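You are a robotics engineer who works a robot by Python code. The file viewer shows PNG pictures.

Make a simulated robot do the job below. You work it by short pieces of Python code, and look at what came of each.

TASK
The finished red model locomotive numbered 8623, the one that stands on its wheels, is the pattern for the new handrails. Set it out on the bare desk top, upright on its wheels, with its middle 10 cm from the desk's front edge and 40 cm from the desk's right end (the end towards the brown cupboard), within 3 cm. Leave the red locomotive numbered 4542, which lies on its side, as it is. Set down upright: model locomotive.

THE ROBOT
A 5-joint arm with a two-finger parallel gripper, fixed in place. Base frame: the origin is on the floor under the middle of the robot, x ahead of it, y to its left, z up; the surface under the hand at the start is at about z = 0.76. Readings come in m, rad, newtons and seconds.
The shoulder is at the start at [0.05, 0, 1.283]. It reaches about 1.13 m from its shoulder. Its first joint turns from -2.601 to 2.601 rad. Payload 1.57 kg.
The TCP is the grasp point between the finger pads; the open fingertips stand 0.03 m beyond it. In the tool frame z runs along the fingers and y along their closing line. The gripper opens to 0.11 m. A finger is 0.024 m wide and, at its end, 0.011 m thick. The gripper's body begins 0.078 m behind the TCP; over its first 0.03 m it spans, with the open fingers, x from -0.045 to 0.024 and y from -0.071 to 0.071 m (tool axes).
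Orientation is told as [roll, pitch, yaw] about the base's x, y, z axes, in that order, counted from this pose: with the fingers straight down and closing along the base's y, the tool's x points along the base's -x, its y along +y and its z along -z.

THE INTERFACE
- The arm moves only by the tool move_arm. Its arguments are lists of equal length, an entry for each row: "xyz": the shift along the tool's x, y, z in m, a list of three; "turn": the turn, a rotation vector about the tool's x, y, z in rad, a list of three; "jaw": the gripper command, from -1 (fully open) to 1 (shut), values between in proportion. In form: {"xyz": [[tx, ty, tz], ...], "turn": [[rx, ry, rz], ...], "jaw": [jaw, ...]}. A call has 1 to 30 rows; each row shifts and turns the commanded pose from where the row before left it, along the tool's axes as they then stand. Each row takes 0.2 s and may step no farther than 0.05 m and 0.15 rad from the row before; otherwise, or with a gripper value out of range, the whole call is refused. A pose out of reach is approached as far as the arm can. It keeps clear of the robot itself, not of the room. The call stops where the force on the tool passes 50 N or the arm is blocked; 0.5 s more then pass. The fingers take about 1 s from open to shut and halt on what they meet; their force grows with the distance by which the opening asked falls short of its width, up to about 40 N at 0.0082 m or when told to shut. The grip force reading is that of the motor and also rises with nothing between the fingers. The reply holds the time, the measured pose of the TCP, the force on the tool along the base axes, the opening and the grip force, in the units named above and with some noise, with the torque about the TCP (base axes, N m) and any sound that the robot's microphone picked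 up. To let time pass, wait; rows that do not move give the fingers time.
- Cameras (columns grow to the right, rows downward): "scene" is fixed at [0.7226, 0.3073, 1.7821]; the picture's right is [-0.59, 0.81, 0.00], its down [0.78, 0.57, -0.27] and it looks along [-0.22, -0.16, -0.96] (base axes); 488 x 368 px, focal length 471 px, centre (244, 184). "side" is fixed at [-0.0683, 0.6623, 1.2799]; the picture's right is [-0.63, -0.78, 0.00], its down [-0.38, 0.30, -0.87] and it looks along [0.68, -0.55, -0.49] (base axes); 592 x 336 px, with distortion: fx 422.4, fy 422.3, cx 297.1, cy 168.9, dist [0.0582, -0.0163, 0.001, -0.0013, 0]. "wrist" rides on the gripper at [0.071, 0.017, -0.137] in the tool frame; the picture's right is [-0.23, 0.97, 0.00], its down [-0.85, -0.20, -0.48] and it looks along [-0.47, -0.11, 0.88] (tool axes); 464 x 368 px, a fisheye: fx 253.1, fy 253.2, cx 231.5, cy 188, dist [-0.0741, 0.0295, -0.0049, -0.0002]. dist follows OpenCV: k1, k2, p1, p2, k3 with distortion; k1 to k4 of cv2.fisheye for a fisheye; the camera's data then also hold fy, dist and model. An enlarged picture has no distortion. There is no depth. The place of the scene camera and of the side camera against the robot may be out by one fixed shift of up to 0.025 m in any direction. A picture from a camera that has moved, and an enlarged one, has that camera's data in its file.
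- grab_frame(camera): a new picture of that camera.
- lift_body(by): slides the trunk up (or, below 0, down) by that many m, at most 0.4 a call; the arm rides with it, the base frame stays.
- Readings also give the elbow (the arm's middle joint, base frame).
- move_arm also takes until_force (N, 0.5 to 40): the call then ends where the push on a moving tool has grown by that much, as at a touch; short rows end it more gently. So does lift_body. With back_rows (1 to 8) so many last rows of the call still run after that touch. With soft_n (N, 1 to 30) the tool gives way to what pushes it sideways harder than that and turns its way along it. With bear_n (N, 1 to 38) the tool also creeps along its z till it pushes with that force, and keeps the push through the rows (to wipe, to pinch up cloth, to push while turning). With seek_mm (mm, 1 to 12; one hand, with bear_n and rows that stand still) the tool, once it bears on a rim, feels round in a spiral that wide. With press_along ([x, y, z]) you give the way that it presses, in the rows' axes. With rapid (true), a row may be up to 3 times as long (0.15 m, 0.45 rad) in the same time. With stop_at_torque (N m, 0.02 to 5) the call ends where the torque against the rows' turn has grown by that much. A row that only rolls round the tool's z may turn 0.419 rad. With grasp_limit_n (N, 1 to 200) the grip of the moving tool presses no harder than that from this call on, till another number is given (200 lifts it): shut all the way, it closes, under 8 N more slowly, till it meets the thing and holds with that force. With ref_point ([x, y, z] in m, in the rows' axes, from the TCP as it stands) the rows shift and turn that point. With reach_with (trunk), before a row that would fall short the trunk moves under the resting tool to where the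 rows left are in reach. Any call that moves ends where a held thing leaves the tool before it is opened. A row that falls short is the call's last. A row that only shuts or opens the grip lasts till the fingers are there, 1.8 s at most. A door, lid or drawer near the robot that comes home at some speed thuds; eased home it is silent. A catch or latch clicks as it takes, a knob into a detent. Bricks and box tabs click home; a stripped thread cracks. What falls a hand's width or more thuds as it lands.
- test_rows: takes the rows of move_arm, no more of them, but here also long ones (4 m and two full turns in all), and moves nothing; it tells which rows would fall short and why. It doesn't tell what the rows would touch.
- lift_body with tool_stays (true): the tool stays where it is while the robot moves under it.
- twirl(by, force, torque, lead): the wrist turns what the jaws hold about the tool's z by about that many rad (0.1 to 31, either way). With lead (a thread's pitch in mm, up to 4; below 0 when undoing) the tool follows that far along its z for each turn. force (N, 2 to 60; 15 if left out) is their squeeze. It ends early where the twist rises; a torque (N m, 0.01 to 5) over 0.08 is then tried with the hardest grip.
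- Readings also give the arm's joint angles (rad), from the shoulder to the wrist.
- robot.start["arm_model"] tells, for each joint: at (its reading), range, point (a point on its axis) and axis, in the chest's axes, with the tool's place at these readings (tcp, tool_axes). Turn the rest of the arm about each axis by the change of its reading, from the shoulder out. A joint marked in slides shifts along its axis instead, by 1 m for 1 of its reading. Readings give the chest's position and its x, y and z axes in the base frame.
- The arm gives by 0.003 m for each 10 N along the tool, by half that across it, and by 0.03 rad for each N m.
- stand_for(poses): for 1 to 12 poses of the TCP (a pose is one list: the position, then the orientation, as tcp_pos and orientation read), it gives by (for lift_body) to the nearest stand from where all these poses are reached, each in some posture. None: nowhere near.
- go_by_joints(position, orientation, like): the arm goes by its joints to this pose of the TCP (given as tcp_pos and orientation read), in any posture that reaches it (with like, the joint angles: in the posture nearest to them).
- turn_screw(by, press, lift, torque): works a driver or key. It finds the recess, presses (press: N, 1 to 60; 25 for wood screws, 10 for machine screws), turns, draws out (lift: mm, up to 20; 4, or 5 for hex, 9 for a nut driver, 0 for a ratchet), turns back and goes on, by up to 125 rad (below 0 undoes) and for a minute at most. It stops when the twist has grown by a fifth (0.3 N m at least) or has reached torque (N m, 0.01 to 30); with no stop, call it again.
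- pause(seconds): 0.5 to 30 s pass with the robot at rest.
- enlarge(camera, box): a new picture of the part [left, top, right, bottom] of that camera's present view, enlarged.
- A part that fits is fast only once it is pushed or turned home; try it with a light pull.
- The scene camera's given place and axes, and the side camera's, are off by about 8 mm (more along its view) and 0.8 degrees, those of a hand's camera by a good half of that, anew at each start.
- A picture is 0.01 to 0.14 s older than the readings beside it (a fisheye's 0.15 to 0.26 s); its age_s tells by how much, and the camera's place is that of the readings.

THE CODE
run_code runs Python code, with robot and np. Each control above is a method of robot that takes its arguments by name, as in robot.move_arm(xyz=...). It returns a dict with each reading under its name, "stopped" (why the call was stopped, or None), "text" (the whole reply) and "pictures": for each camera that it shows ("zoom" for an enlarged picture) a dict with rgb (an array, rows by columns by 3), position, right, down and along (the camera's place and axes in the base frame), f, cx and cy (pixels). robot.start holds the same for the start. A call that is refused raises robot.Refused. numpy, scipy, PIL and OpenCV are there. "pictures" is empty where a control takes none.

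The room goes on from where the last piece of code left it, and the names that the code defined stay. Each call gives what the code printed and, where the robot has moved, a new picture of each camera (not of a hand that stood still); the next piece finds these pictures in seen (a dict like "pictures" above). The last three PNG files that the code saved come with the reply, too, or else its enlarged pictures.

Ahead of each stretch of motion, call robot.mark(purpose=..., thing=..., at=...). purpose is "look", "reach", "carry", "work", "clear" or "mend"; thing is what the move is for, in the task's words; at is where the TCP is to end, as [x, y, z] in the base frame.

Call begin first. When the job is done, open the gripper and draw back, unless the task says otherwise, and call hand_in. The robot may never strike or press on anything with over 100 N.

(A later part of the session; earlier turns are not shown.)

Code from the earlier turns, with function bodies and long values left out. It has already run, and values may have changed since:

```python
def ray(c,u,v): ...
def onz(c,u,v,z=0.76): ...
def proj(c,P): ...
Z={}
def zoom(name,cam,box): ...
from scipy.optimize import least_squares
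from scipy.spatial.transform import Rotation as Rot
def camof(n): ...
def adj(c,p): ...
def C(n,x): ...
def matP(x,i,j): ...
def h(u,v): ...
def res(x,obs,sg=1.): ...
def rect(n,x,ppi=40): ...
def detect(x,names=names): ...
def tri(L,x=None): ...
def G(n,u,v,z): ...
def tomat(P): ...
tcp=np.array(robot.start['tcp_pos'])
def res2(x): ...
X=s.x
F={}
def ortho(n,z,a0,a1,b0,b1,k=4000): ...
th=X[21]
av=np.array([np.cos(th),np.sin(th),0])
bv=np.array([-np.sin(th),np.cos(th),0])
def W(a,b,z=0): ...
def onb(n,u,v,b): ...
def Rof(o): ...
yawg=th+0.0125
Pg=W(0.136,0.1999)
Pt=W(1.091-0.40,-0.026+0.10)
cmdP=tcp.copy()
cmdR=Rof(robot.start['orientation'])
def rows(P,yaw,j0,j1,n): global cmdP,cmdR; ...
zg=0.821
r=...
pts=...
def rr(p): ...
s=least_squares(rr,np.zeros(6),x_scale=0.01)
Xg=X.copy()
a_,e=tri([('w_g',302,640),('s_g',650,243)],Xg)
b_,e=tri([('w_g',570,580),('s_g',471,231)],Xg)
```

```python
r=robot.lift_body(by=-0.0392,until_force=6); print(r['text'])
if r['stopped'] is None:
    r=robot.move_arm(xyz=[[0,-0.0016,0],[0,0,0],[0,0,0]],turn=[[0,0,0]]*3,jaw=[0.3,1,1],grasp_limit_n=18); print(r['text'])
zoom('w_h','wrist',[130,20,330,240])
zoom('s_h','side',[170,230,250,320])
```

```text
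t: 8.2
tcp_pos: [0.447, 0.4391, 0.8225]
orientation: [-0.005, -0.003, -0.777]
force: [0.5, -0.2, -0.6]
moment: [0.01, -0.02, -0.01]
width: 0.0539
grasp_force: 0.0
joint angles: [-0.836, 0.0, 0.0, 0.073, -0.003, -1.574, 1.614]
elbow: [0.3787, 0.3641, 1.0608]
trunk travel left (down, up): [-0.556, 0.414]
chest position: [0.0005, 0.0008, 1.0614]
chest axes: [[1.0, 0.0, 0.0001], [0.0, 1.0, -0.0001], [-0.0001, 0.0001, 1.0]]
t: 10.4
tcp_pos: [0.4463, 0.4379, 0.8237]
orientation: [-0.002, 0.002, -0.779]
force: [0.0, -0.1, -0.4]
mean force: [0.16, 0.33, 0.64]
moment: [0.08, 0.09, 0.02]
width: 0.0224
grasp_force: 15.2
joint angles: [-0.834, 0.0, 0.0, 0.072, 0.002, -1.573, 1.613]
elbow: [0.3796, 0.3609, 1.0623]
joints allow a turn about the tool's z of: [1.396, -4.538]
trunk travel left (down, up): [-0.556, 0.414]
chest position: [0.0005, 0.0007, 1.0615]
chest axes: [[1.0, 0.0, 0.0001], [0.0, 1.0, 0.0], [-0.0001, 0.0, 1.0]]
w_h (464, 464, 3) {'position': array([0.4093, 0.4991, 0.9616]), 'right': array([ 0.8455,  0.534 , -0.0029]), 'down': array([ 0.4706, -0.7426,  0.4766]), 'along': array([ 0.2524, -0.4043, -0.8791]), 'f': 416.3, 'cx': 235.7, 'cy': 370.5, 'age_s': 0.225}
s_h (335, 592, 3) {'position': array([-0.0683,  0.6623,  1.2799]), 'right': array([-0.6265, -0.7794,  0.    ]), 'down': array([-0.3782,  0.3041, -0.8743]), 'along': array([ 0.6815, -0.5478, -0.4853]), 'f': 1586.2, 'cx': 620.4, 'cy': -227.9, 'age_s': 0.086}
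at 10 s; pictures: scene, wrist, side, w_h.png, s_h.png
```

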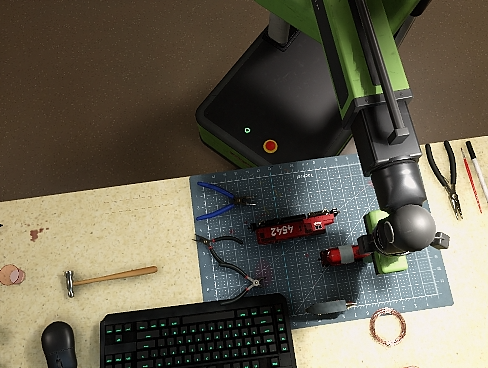

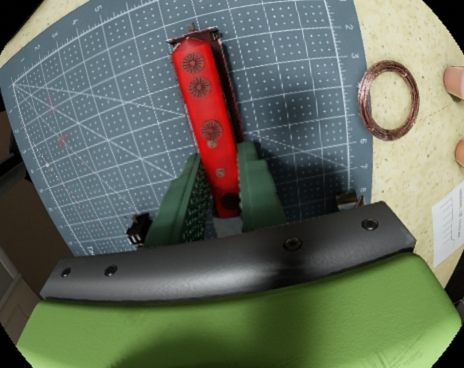

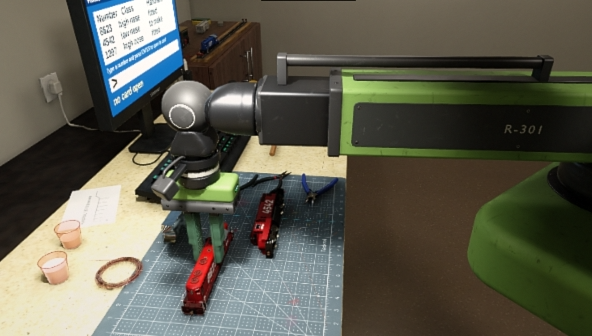

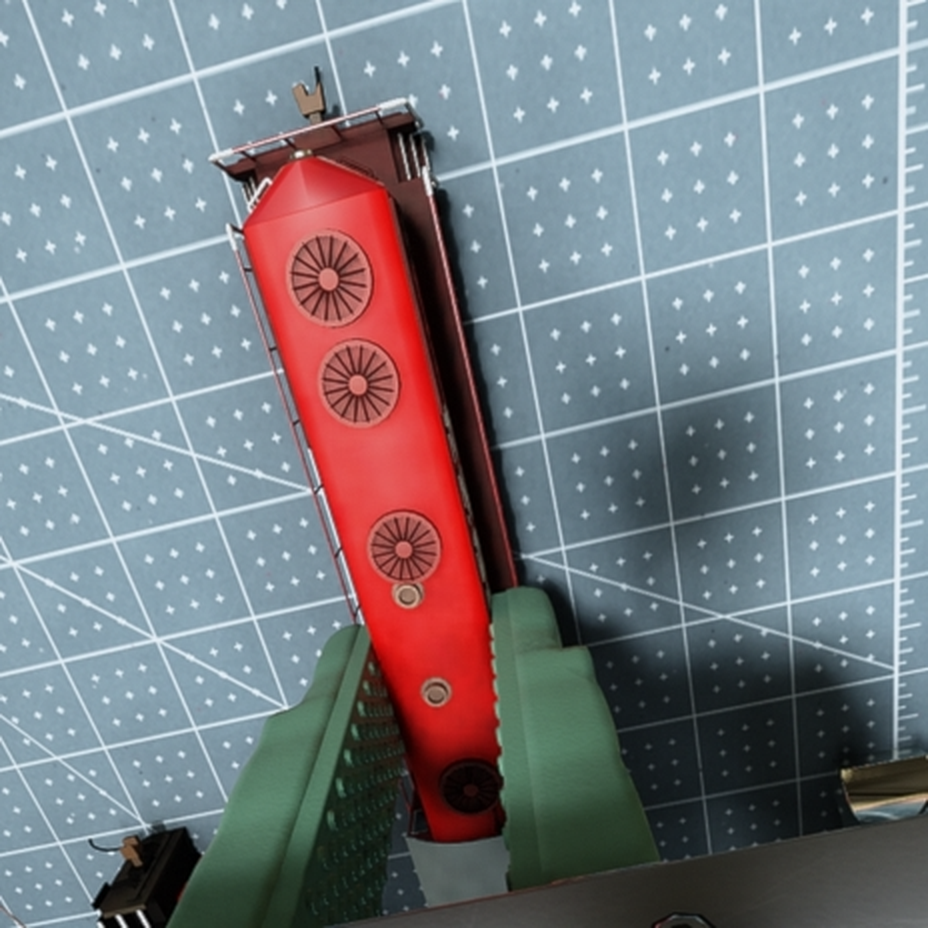

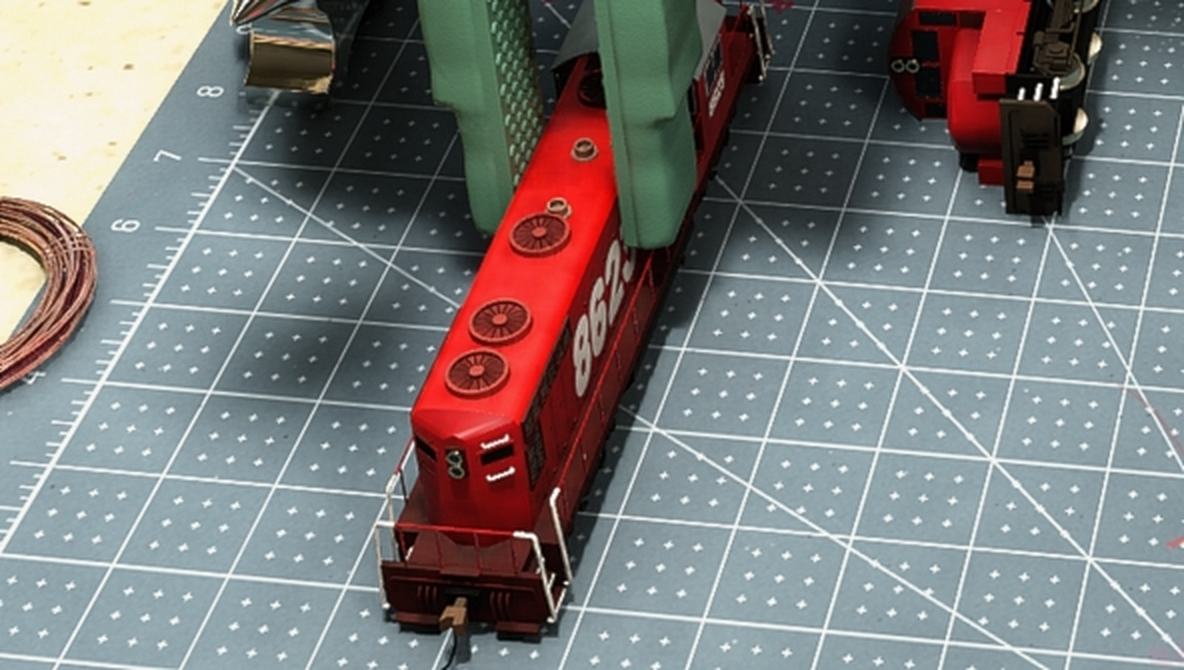

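```python
zgrip=r['tcp_pos'][2]
robot.mark(purpose="carry",thing="red model locomotive numbered 8623",at=[float(Pt[0]),float(Pt[1]),0.822])
r=robot.lift_body(by=0.08); print(r['text'])
zoom('w_i','wrist',[130,20,330,240])
zoom('s_i','side',[140,180,290,320])
```

```text
t: 12.0
tcp_pos: [0.4477, 0.4381, 0.9059]
orientation: [-0.005, -0.001, -0.778]
force: [0.1, -0.1, -3.0]
moment: [0.01, 0.0, -0.03]
width: 0.0224
grasp_force: 15.2
joint angles: [-0.836, 0.0, 0.0, 0.072, -0.002, -1.574, 1.614]
elbow: [0.3799, 0.3661, 1.1454]
trunk travel left (down, up): [-0.636, 0.334]
chest position: [0.001, 0.0011, 1.1427]
chest axes: [[1.0, 0.0, 0.0], [0.0, 1.0, -0.0002], [0.0, 0.0002, 1.0]]
w_i (464, 464, 3) {'position': array([0.4085, 0.4993, 1.0416]), 'right': array([ 0.8452,  0.5345, -0.0026]), 'down': array([ 0.4701, -0.7409,  0.4796]), 'along': array([ 0.2544, -0.4066, -0.8775]), 'f': 416.3, 'cx': 235.7, 'cy': 370.5, 'age_s': 0.213}
s_i (335, 592, 3) {'position': array([-0.0683,  0.6623,  1.2799]), 'right': array([-0.6265, -0.7794,  0.    ]), 'down': array([-0.3782,  0.3041, -0.8743]), 'along': array([ 0.6815, -0.5478, -0.4853]), 'f': 1017.0, 'cx': 491.8, 'cy': -26.5, 'age_s': 0.106}
at 12 s; pictures: scene, wrist, side, w_i.png, s_i.png
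```

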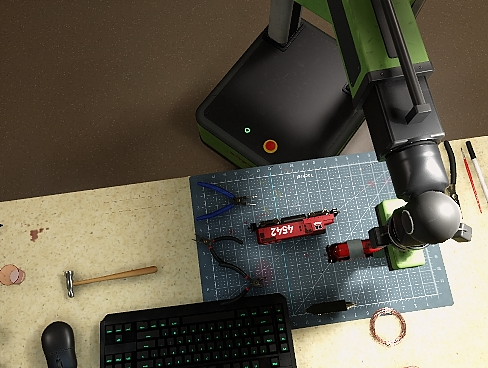

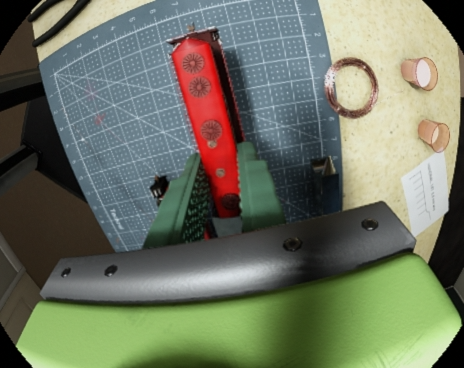

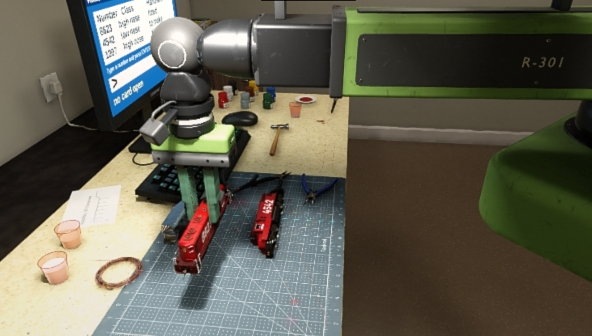

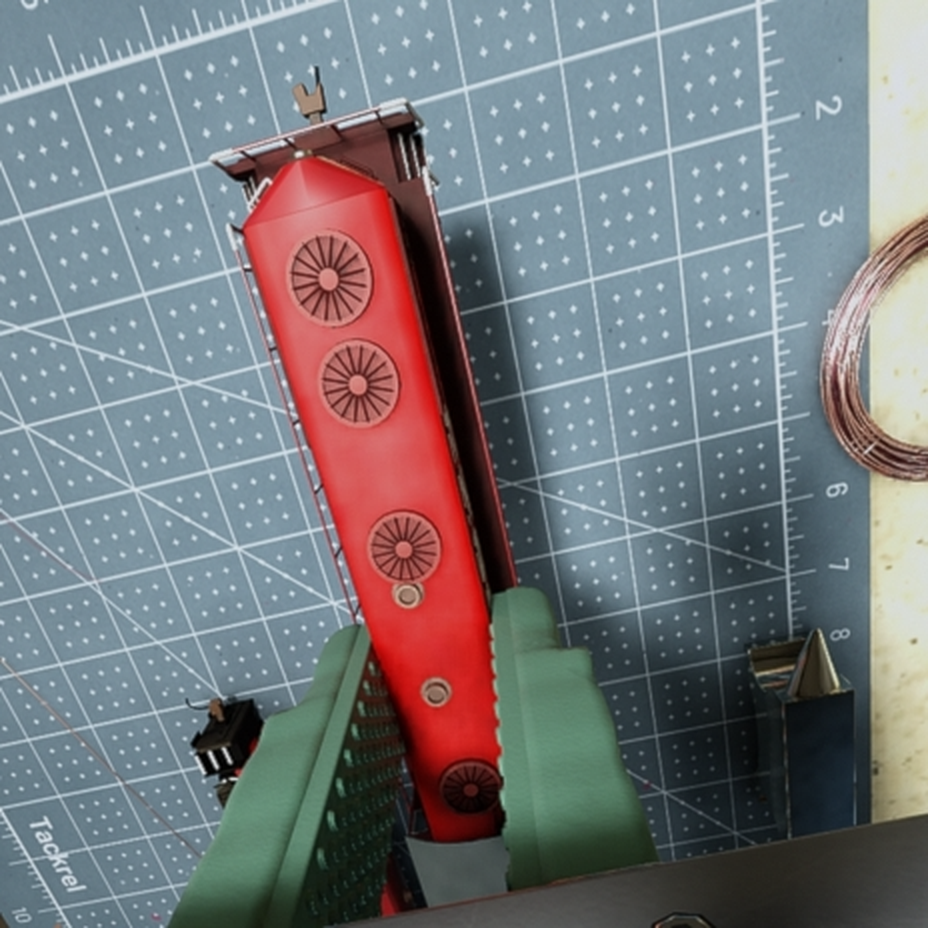

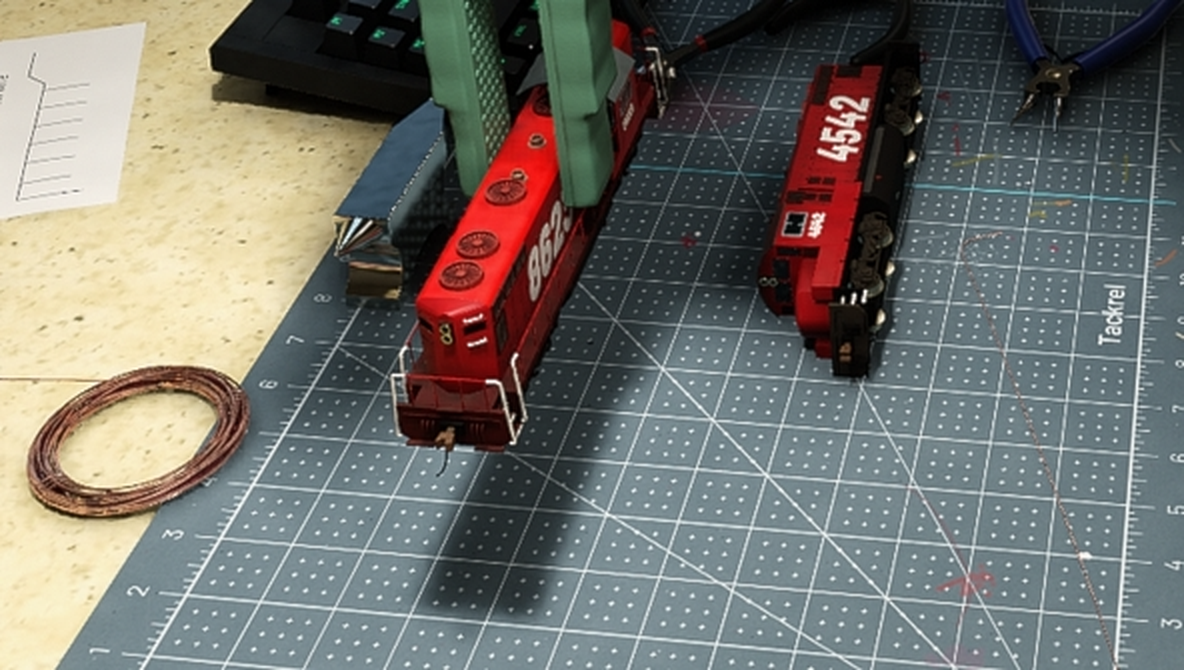

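```python
cmdP=np.array([0.4465,0.4380,r['tcp_pos'][2]])
rw=rows(np.array([Pt[0],Pt[1],cmdP[2]]),th,1,1,21)
t=robot.test_rows(**rw)['text']; print(t)
if 'every row' in t:
    r=robot.move_arm(**rw); print(r['text'])
    if r['stopped'] is None and np.linalg.norm(np.array(r['tcp_pos'][:2])-Pt[:2])<0.008:
        r=robot.lift_body(by=float(zgrip+0.010-r['tcp_pos'][2])); print(r['text'])
zoom('w_j','wrist',[60,20,400,260])
zoom('s_j','side',[250,90,370,185])
```

```text
would fall short: row 14 (row 14: the arm can't take that pose from this posture; short by 0.013 m and 0.0 rad; another posture of the arm reaches the last pose; with reach_with the robot looks for a place from which the rows are in reach)
w_j (464, 464, 3) {'position': array([0.4085, 0.4993, 1.0416]), 'right': array([ 0.8452,  0.5345, -0.0026]), 'down': array([ 0.4701, -0.7409,  0.4796]), 'along': array([ 0.2544, -0.4066, -0.8775]), 'f': 212.5, 'cx': 235.2, 'cy': 308.0, 'age_s': 0.213}
s_j (335, 592, 3) {'position': array([-0.0683,  0.6623,  1.2799]), 'right': array([-0.6265, -0.7794,  0.    ]), 'down': array([-0.3782,  0.3041, -0.8743]), 'along': array([ 0.6815, -0.5478, -0.4853]), 'f': 1489.2, 'cx': 250.5, 'cy': 277.7, 'age_s': 0.106}
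at 12 s; pictures: scene, wrist, side, w_j.png, s_j.png
```

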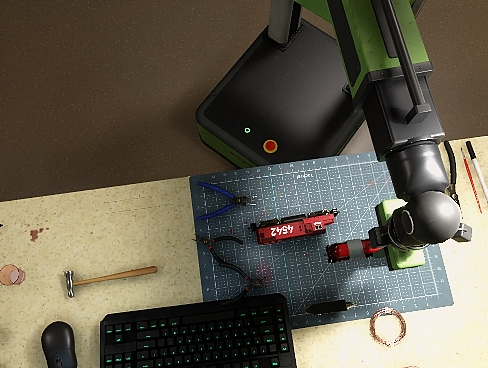

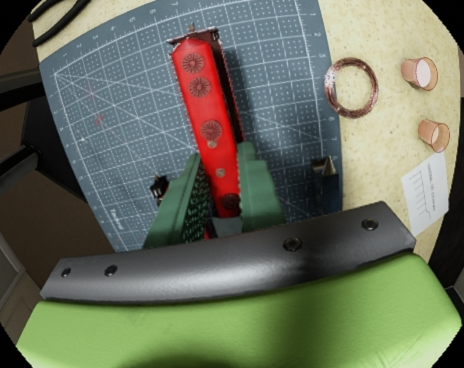

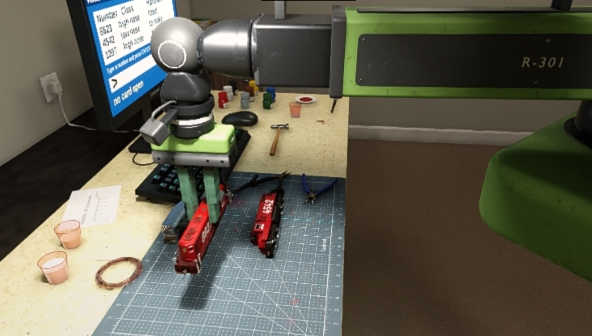

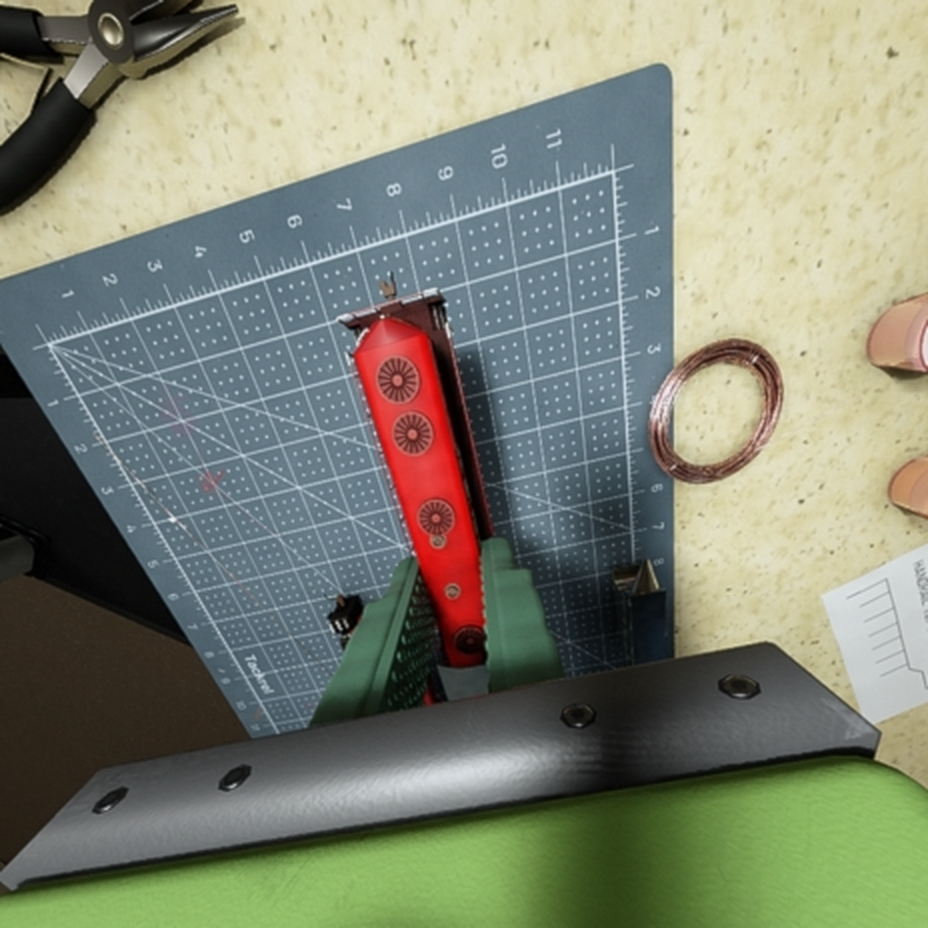

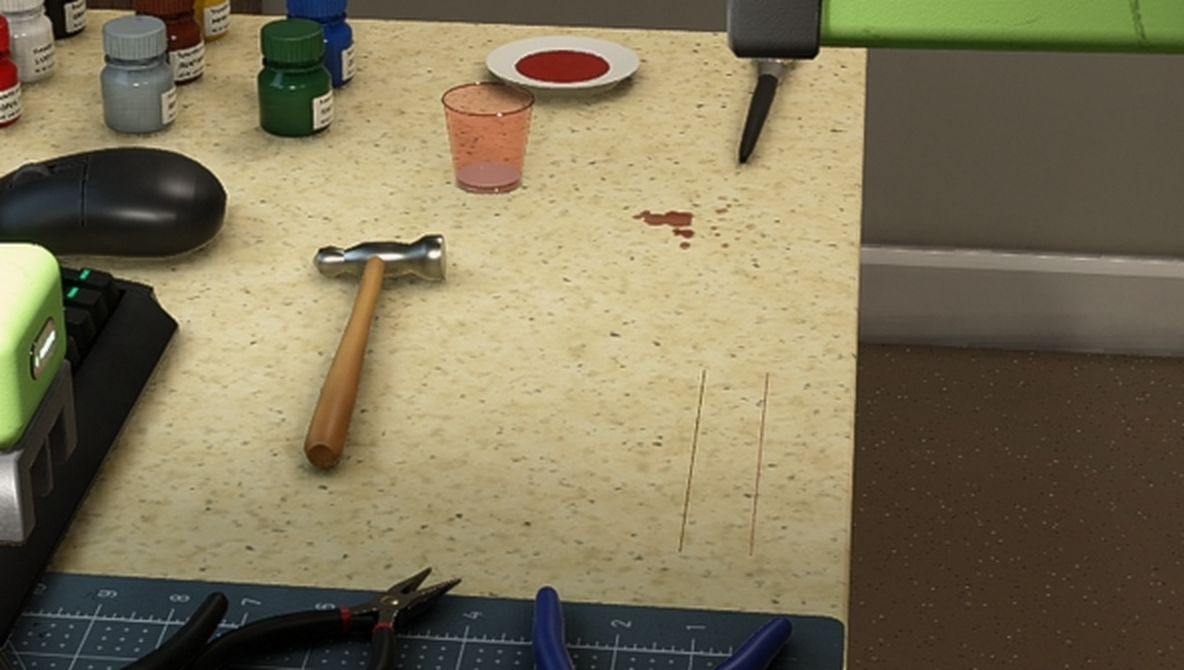

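```python
def mk(o0,n=21,dz=0,o1=None):
    global cmdP,cmdR
    cmdP=np.array([0.4465,0.4380,0.905]); cmdR=Rof(o0)
    return rows(np.array([Pt[0],Pt[1],0.905+dz]),th,1,1,n)
for o0 in([0,0,yawg],[-0.005,-0.001,-0.778],[-0.002,0.002,-0.779],[-0.005,-0.003,-0.777]):
    for n in(21,30):
        print(o0,n,robot.test_rows(**mk(o0,n))['text'][:130])
for dz in(-0.004,-0.002,-0.001,0.001,0.002,0.004):
    print(dz,robot.test_rows(**mk([0,0,yawg],21,dz))['text'][:130])
```

```text
[0, 0, np.float64(-0.776101125174824)] 21 would fall short: row 14 (row 14: the arm can't take that pose from this posture; short by 0.013 m and 0.0 rad; another posture of
[0, 0, np.float64(-0.776101125174824)] 30 would fall short: row 16 (row 16: the arm can't take that pose from this posture; short by 0.018 m and 0.0 rad; another posture of
[-0.005, -0.001, -0.778] 21 would fall short: row 16 (row 16: the arm can't take that pose from this posture; short by 0.01 m and 0.0 rad; another posture of 
[-0.005, -0.001, -0.778] 30 would fall short: row 16 (row 16: the arm can't take that pose from this posture; short by 0.018 m and 0.0 rad; another posture of
[-0.002, 0.002, -0.779] 21 would fall short: row 14 (row 14: the arm can't take that pose from this posture; short by 0.013 m and 0.0 rad; another posture of
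[-0.002, 0.002, -0.779] 30 would fall short: row 16 (row 16: the arm can't take that pose from this posture; short by 0.018 m and 0.0 rad; another posture of
[-0.005, -0.003, -0.777] 21 every row is in reach
[-0.005, -0.003, -0.777] 30 every row is in reach
-0.004 would fall short: row 9, 16, 20 (row 9: the arm can't take that pose from this posture; short by 0.01 m and 0.0 rad; no clear post
-0.002 every row is in reach
-0.001 every row is in reach
0.001 would fall short: row 14 (row 14: the arm can't take that pose from this posture; short by 0.027 m and 0.0 rad; another posture of
0.002 would fall short: row 14 (row 14: the arm can't take that pose from this posture; short by 0.04 m and 0.0 rad; no clear posture re
0.004 would fall short: row 12, 14 (row 12: the arm can't take that pose from this posture; short by 0.011 m and 0.0 rad; no clear postu
at 12 s; pictures: scene, wrist, side
```

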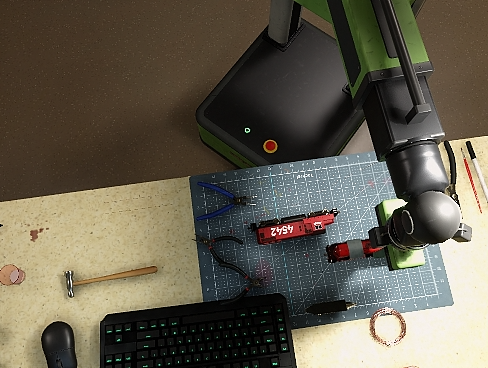

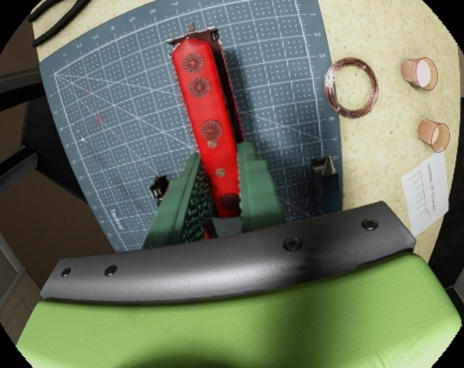

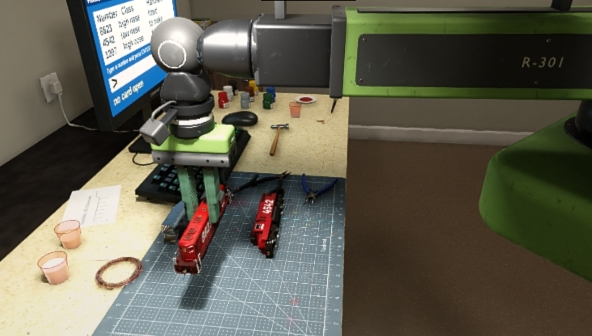

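```python
rw=mk([-0.005,-0.003,-0.777],21)
r=robot.move_arm(**rw); print(r['text'])
if r['stopped'] is None and np.linalg.norm(np.array(r['tcp_pos'][:2])-Pt[:2])<0.008:
    r=robot.lift_body(by=float(zgrip+0.010-r['tcp_pos'][2])); print(r['text'])
zoom('w_j','wrist',[60,20,400,260])
zoom('s_j','side',[250,90,370,185])
```

```text
t: 14.2
tcp_pos: [0.5064, 0.3424, 0.9046]
orientation: [-0.005, -0.001, -0.778]
force: [0.9, -0.2, -3.8]
moment: [0.01, -0.01, 0.01]
width: 0.0224
grasp_force: 14.9
joint angles: [-0.644, 0.0, 0.0, 0.052, -0.003, -1.574, 1.422]
elbow: [0.4291, 0.284, 1.1421]
out of reach, approached as far as the arm can: row 7 (row 7: the arm can't take that pose from this posture; short by 0.036 m and 0.0 rad)
joints allow a turn about the tool's z of: [1.571, -4.363]
trunk travel left (down, up): [-0.636, 0.334]
chest position: [0.001, 0.0011, 1.1426]
chest axes: [[1.0, 0.0, -0.0001], [0.0, 1.0, -0.0001], [0.0001, 0.0001, 1.0]]
w_j (464, 464, 3) {'position': array([0.4683, 0.4047, 1.0404]), 'right': array([ 0.8457,  0.5338, -0.0042]), 'down': array([ 0.47  , -0.7408,  0.48  ]), 'along': array([ 0.2531, -0.4079, -0.8773]), 'f': 212.5, 'cx': 235.2, 'cy': 308.0, 'age_s': 0.202}
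s_j (335, 592, 3) {'position': array([-0.0683,  0.6623,  1.2799]), 'right': array([-0.6265, -0.7794,  0.    ]), 'down': array([-0.3782,  0.3041, -0.8743]), 'along': array([ 0.6815, -0.5478, -0.4853]), 'f': 1489.2, 'cx': 250.5, 'cy': 277.7, 'age_s': 0.095}
at 14 s; pictures: scene, wrist, side, w_j.png, s_j.png
```

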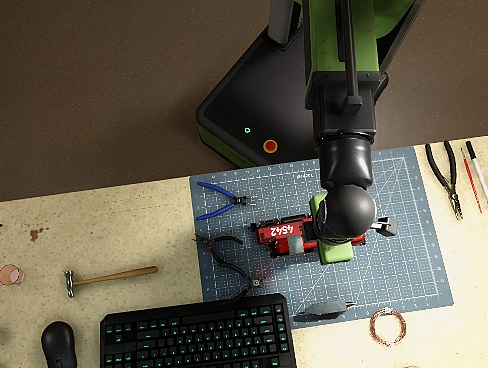

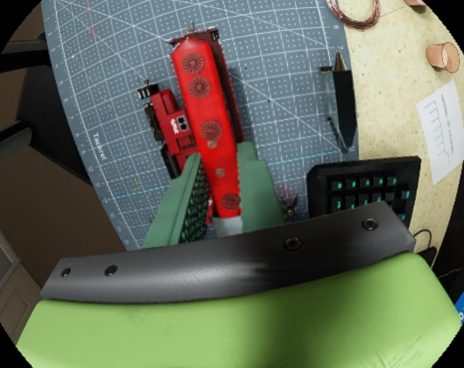

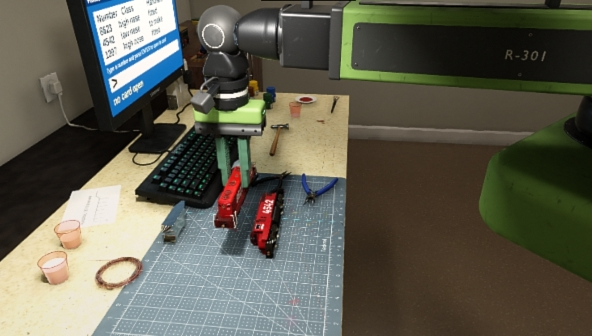

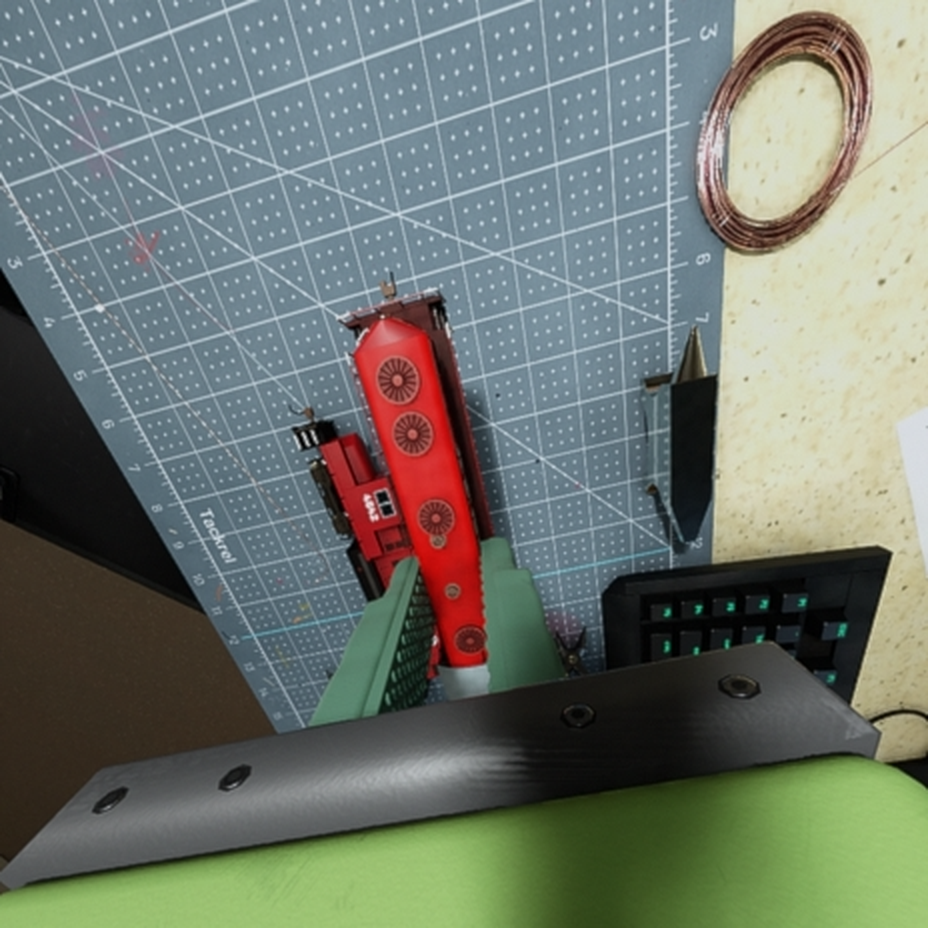

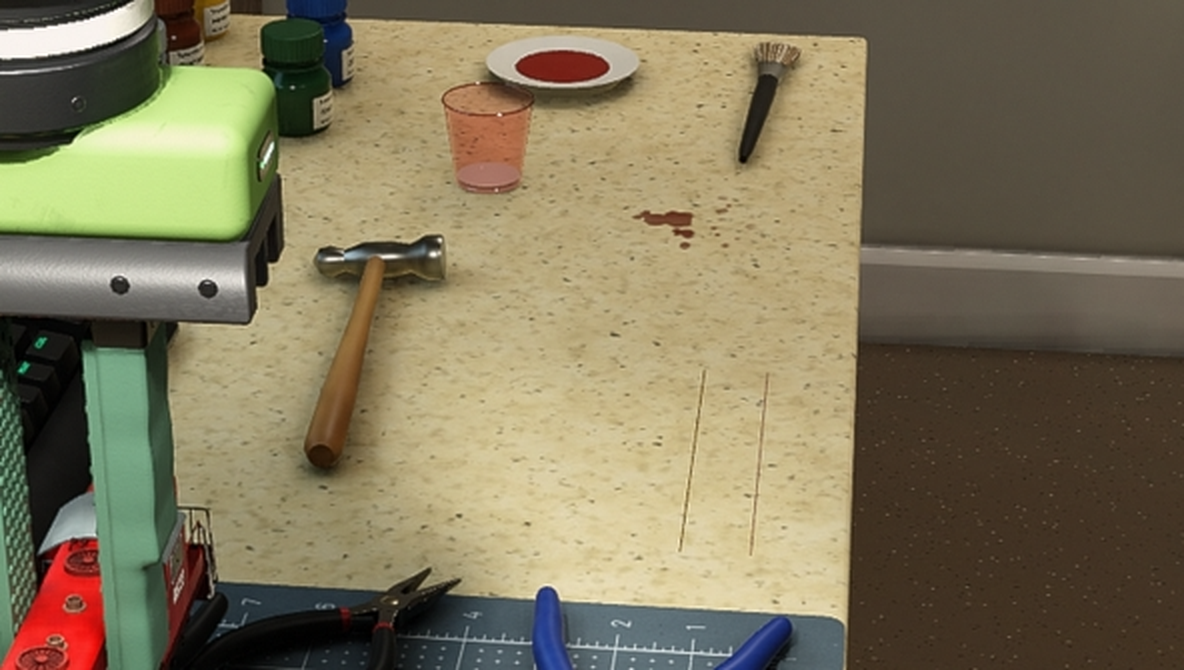

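```python
az=np.arctan2(Pt[1],Pt[0]-0.05); rad=np.hypot(Pt[1],Pt[0]-0.05)
like=[float(-az),0,0,float(rad-0.52),0,-1.571,float(az-th)]
try:
    r=robot.go_by_joints(position=[float(Pt[0]),float(Pt[1]),0.9047],orientation=[0,0,float(th)],like=like); print(r['text'])
    if r['stopped'] is None and np.linalg.norm(np.array(r['tcp_pos'][:2])-Pt[:2])<0.008 and max(map(abs,r['orientation'][:2]))<0.02:
        r=robot.lift_body(by=float(zgrip+0.010-r['tcp_pos'][2])); print(r['text'])
except robot.Refused as e: print('refused',e)
zoom('w_j','wrist',[60,20,400,260])
zoom('s_j','side',[250,90,370,185])
```

```text
t: 16.6
tcp_pos: [0.745, -0.0273, 0.9045]
orientation: [0.01, 0.004, -0.785]
force: [0.7, 0.1, 0.1]
moment: [-0.03, 0.03, -0.01]
width: 0.0053
grasp_force: 0.0
joint angles: [0.042, 0.0, 0.0, 0.175, 0.009, -1.567, 0.742]
elbow: [0.6446, -0.0267, 1.141]
trunk travel left (down, up): [-0.637, 0.333]
chest position: [0.0008, 0.0013, 1.1424]
chest axes: [[1.0, 0.0, 0.0002], [0.0, 1.0, -0.0004], [-0.0002, 0.0004, 1.0]]
stopped: the held thing left the tool; the commanded pose is now the measured one
w_j (464, 464, 3) {'position': array([0.705 , 0.0335, 1.0424]), 'right': array([0.849 , 0.5284, 0.0075]), 'down': array([ 0.4622, -0.7493,  0.4741]), 'along': array([ 0.2561, -0.3991, -0.8804]), 'f': 212.5, 'cx': 235.2, 'cy': 308.0, 'age_s': 0.205}
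s_j (335, 592, 3) {'position': array([-0.0683,  0.6623,  1.2799]), 'right': array([-0.6265, -0.7794,  0.    ]), 'down': array([-0.3782,  0.3041, -0.8743]), 'along': array([ 0.6815, -0.5478, -0.4853]), 'f': 1489.2, 'cx': 250.5, 'cy': 277.7, 'age_s': 0.065}
at 17 s; pictures: scene, wrist, side, w_j.png, s_j.png
```

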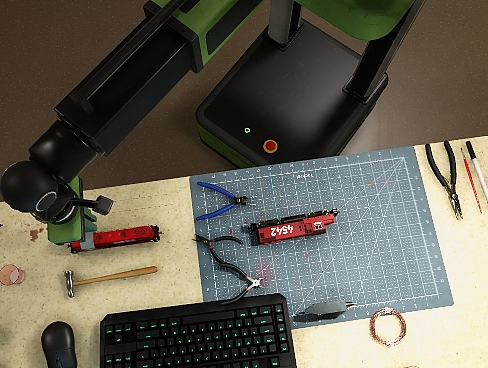

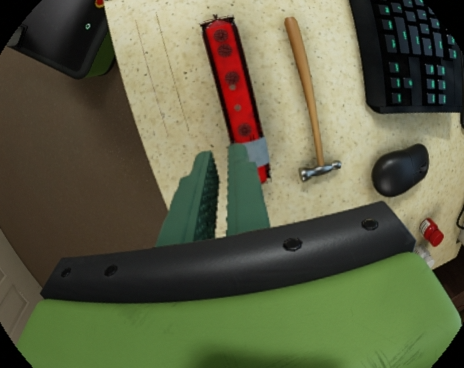

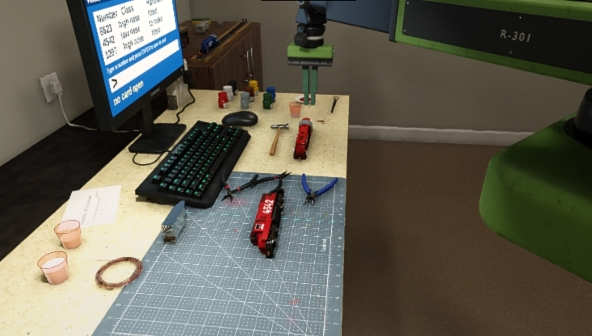

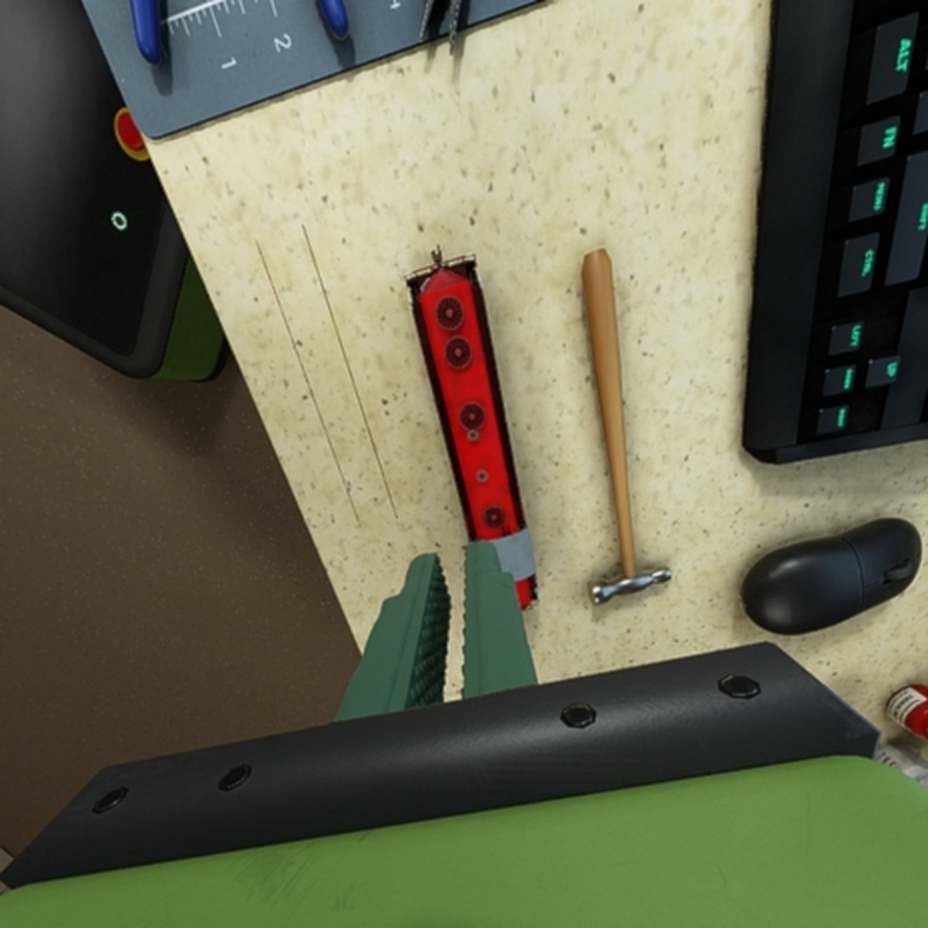

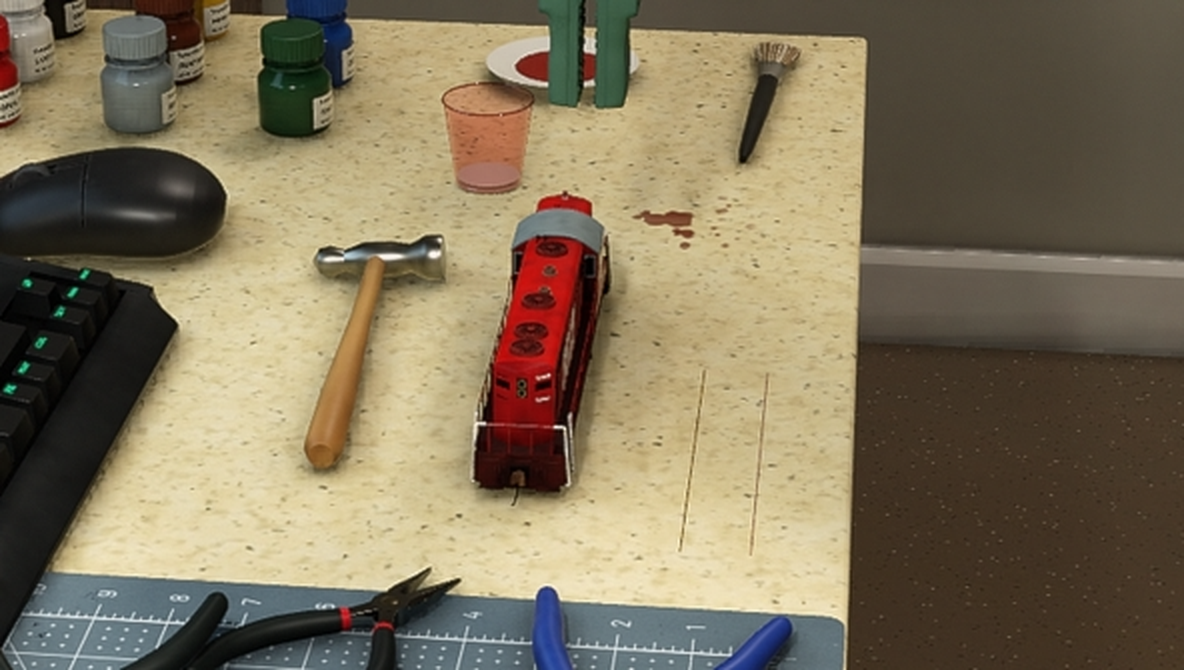

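```python
zoom('c_k','scene',[55,195,175,285])
zoom('s_k','side',[275,110,335,165])
zoom('w_k','wrist',[170,5,310,195])
```

```text
c_k (368, 488, 3) {'position': array([0.7226, 0.3073, 1.7821]), 'right': array([-0.5904,  0.8071,  0.    ]), 'down': array([ 0.7776,  0.5688, -0.2679]), 'along': array([-0.2162, -0.1581, -0.9635]), 'f': 1915.6, 'cx': 768.6, 'cy': -43.7, 'age_s': 0.108}
s_k (335, 592, 3) {'position': array([-0.0683,  0.6623,  1.2799]), 'right': array([-0.6265, -0.7794,  0.    ]), 'down': array([-0.3782,  0.3041, -0.8743]), 'along': array([ 0.6815, -0.5478, -0.4853]), 'f': 2568.5, 'cx': 247.9, 'cy': 358.0, 'age_s': 0.065}
w_k (464, 464, 3) {'position': array([0.705 , 0.0335, 1.0424]), 'right': array([0.849 , 0.5284, 0.0075]), 'down': array([ 0.4622, -0.7493,  0.4741]), 'along': array([ 0.2561, -0.3991, -0.8804]), 'f': 459.9, 'cx': 209.1, 'cy': 450.6, 'age_s': 0.205}
at 17 s; pictures: c_k.png, s_k.png, w_k.png
```

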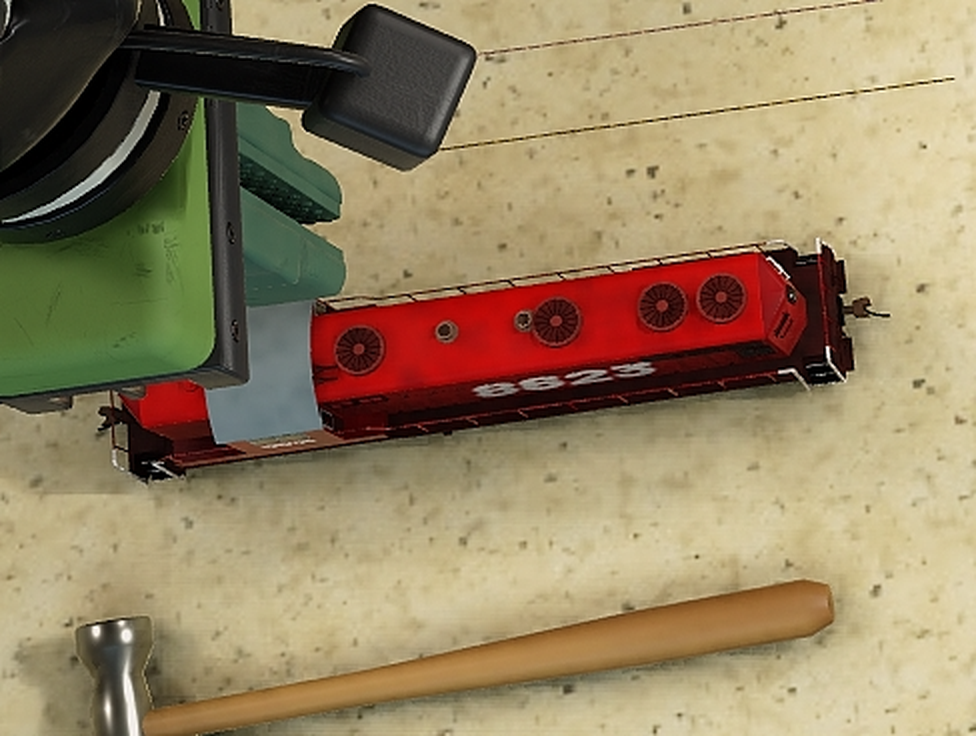

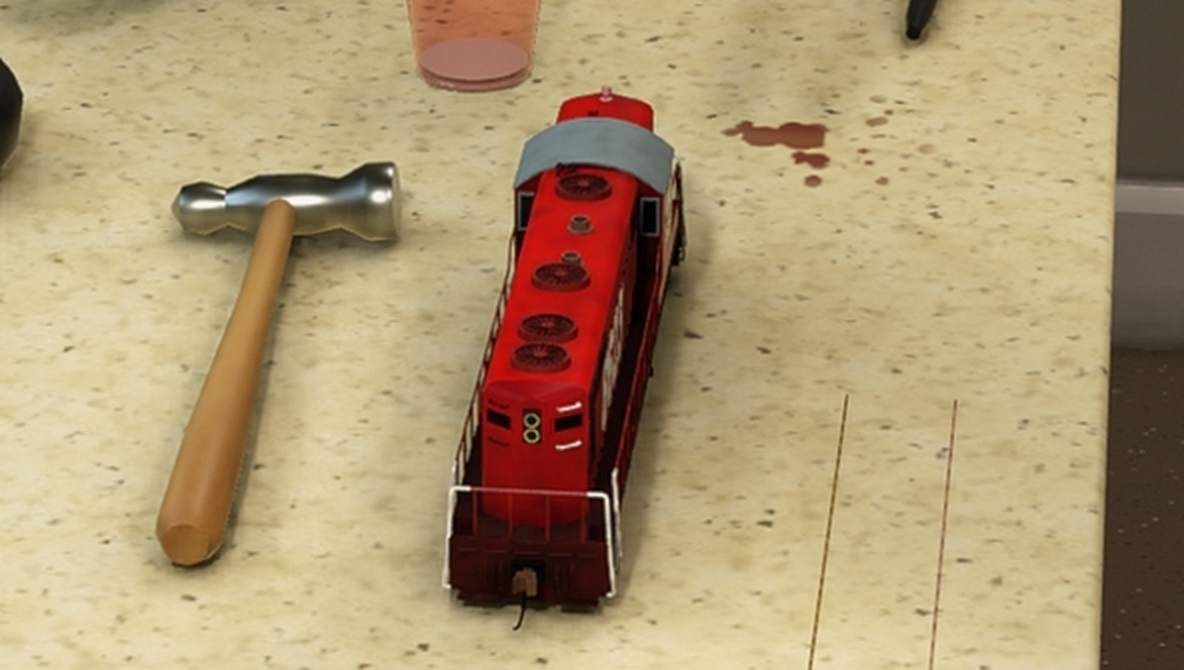

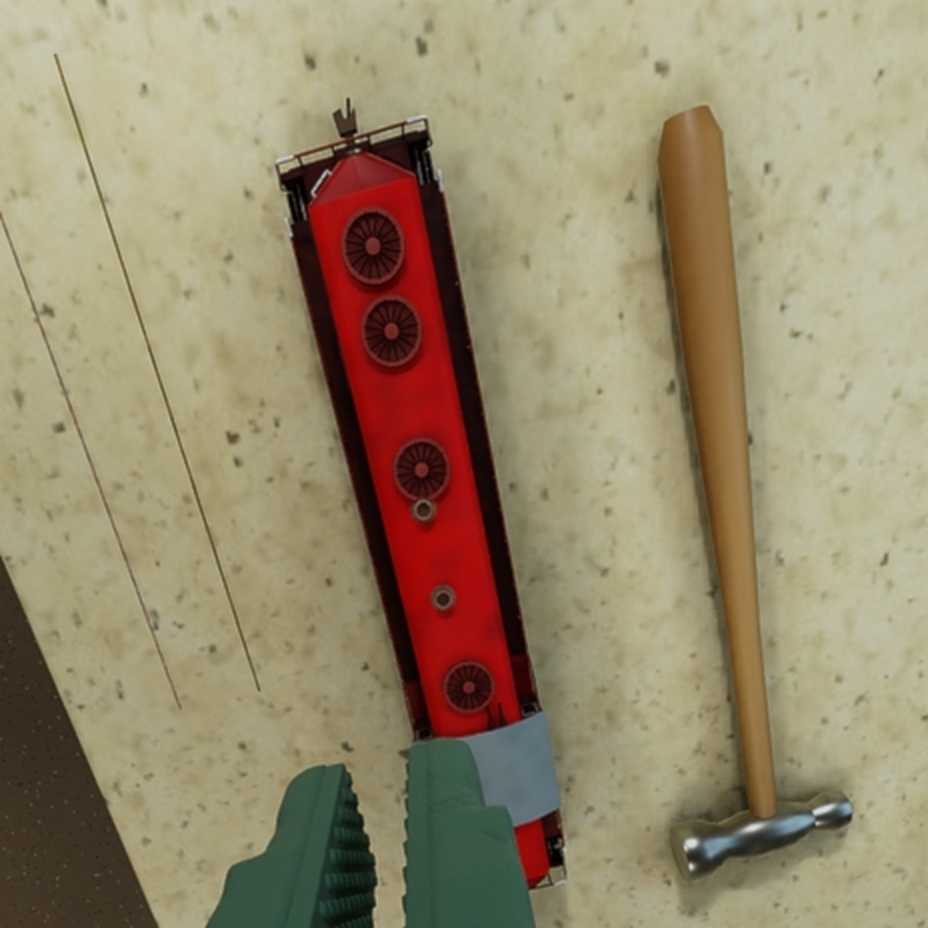

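```python
F2={}
for nm,L in dict(fan1=[('c_k',721,297),('s_k',540,352)],fan2=[('c_k',661,306),('s_k',547,323)],fan3=[('c_k',556,321),('s_k',559,272)],fan4=[('c_k',358,349),('s_k',583,183)]).items():
    P,e=tri(L); F2[nm]=P; print(nm,P,tomat(P),e)
d=F2['fan4']-F2['fan1']; d[2]=0; d/=np.linalg.norm(d)
mid=F2['fan1']+d*(0.137-0.0654); m=tomat(mid); yaw2=np.arctan2(d[1],d[0])
print(mid,yaw2,'from end',1.091-m[0],'from front',m[1]+0.026,'err',np.linalg.norm((mid-Pt)[:2]))
```

```text
fan1 [0.6927 0.0432 0.8096] [0.5904 0.0957 0.0488] [0.0003 0.0003]
fan2 [0.7036 0.0324 0.8094] [0.6057 0.0959 0.0486] [0.0002 0.0002]
fan3 [0.7226 0.0136 0.8096] [0.6324 0.0961 0.0487] [0.0002 0.0002]
fan4 [ 0.7581 -0.0222  0.8094] [0.6828 0.096  0.0486] [0.0002 0.0002]
[ 0.7433 -0.0075  0.8096] -0.785395201888282 from end 0.4290250443616286 from front 0.121949611332797 err 0.036390089830273364
at 17 s; pictures: none, as the robot has not moved
```

```python
Pg2=mid-0.001*av-0.001*bv
robot.mark(purpose="mend",thing="red model locomotive numbered 8623",at=[float(Pg2[0]),float(Pg2[1]),0.818])
cmdP=np.array(r['tcp_pos']); cmdR=Rof(r['orientation'])
rw=rows(np.array([Pg2[0],Pg2[1],cmdP[2]]),yaw2,0,0,4)
t=robot.test_rows(**rw)['text']; print(t)
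if 'every row' in t:
    r=robot.move_arm(**rw); print(r['text'])
    if r['stopped'] is None and r['width']>0.045:
        r=robot.lift_body(by=float(0.850-r['tcp_pos'][2])); print(r['text'])
zoom('s_l','side',[275,110,335,165])
zoom('w_l','wrist',[130,20,330,240])
```

```text
every row is in reach
t: 18.0
tcp_pos: [0.7418, -0.0075, 0.9031]
orientation: [0.0, 0.003, -0.787]
force: [-0.7, -0.4, 0.2]
moment: [0.0, 0.02, -0.01]
width: 0.055
grasp_force: 0.0
joint angles: [0.012, 0.0, 0.0, 0.173, 0.003, -1.574, 0.773]
elbow: [0.6439, -0.0068, 1.1424]
joints allow a turn about the tool's z of: [2.094, -3.665]
trunk travel left (down, up): [-0.637, 0.333]
chest position: [0.0009, 0.0009, 1.1422]
chest axes: [[1.0, 0.0, 0.0001], [0.0, 1.0, 0.0], [-0.0001, 0.0, 1.0]]
t: 19.1
tcp_pos: [0.741, -0.0076, 0.8509]
orientation: [0.0, 0.003, -0.787]
force: [1.0, -0.1, -0.6]
moment: [0.02, -0.01, 0.02]
width: 0.055
grasp_force: 0.1
joint angles: [0.012, 0.0, 0.0, 0.173, 0.002, -1.573, 0.775]
elbow: [0.6433, -0.0083, 1.0887]
trunk travel left (down, up): [-0.584, 0.386]
chest position: [-0.0, 0.0001, 1.0888]
chest axes: [[1.0, 0.0, 0.0001], [0.0, 1.0, 0.0], [-0.0001, 0.0, 1.0]]
s_l (335, 592, 3) {'position': array([-0.0683,  0.6623,  1.2799]), 'right': array([-0.6265, -0.7794,  0.    ]), 'down': array([-0.3782,  0.3041, -0.8743]), 'along': array([ 0.6815, -0.5478, -0.4853]), 'f': 2568.5, 'cx': 247.9, 'cy': 358.0, 'age_s': 0.095}
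w_l (464, 464, 3) {'position': array([0.7035, 0.054 , 0.9871]), 'right': array([ 0.8515,  0.5244, -0.0004]), 'down': array([ 0.4613, -0.7485,  0.4764]), 'along': array([ 0.2495, -0.4058, -0.8793]), 'f': 416.3, 'cx': 235.7, 'cy': 370.5, 'age_s': 0.202}
at 19 s; pictures: scene, wrist, side, s_l.png, w_l.png
```

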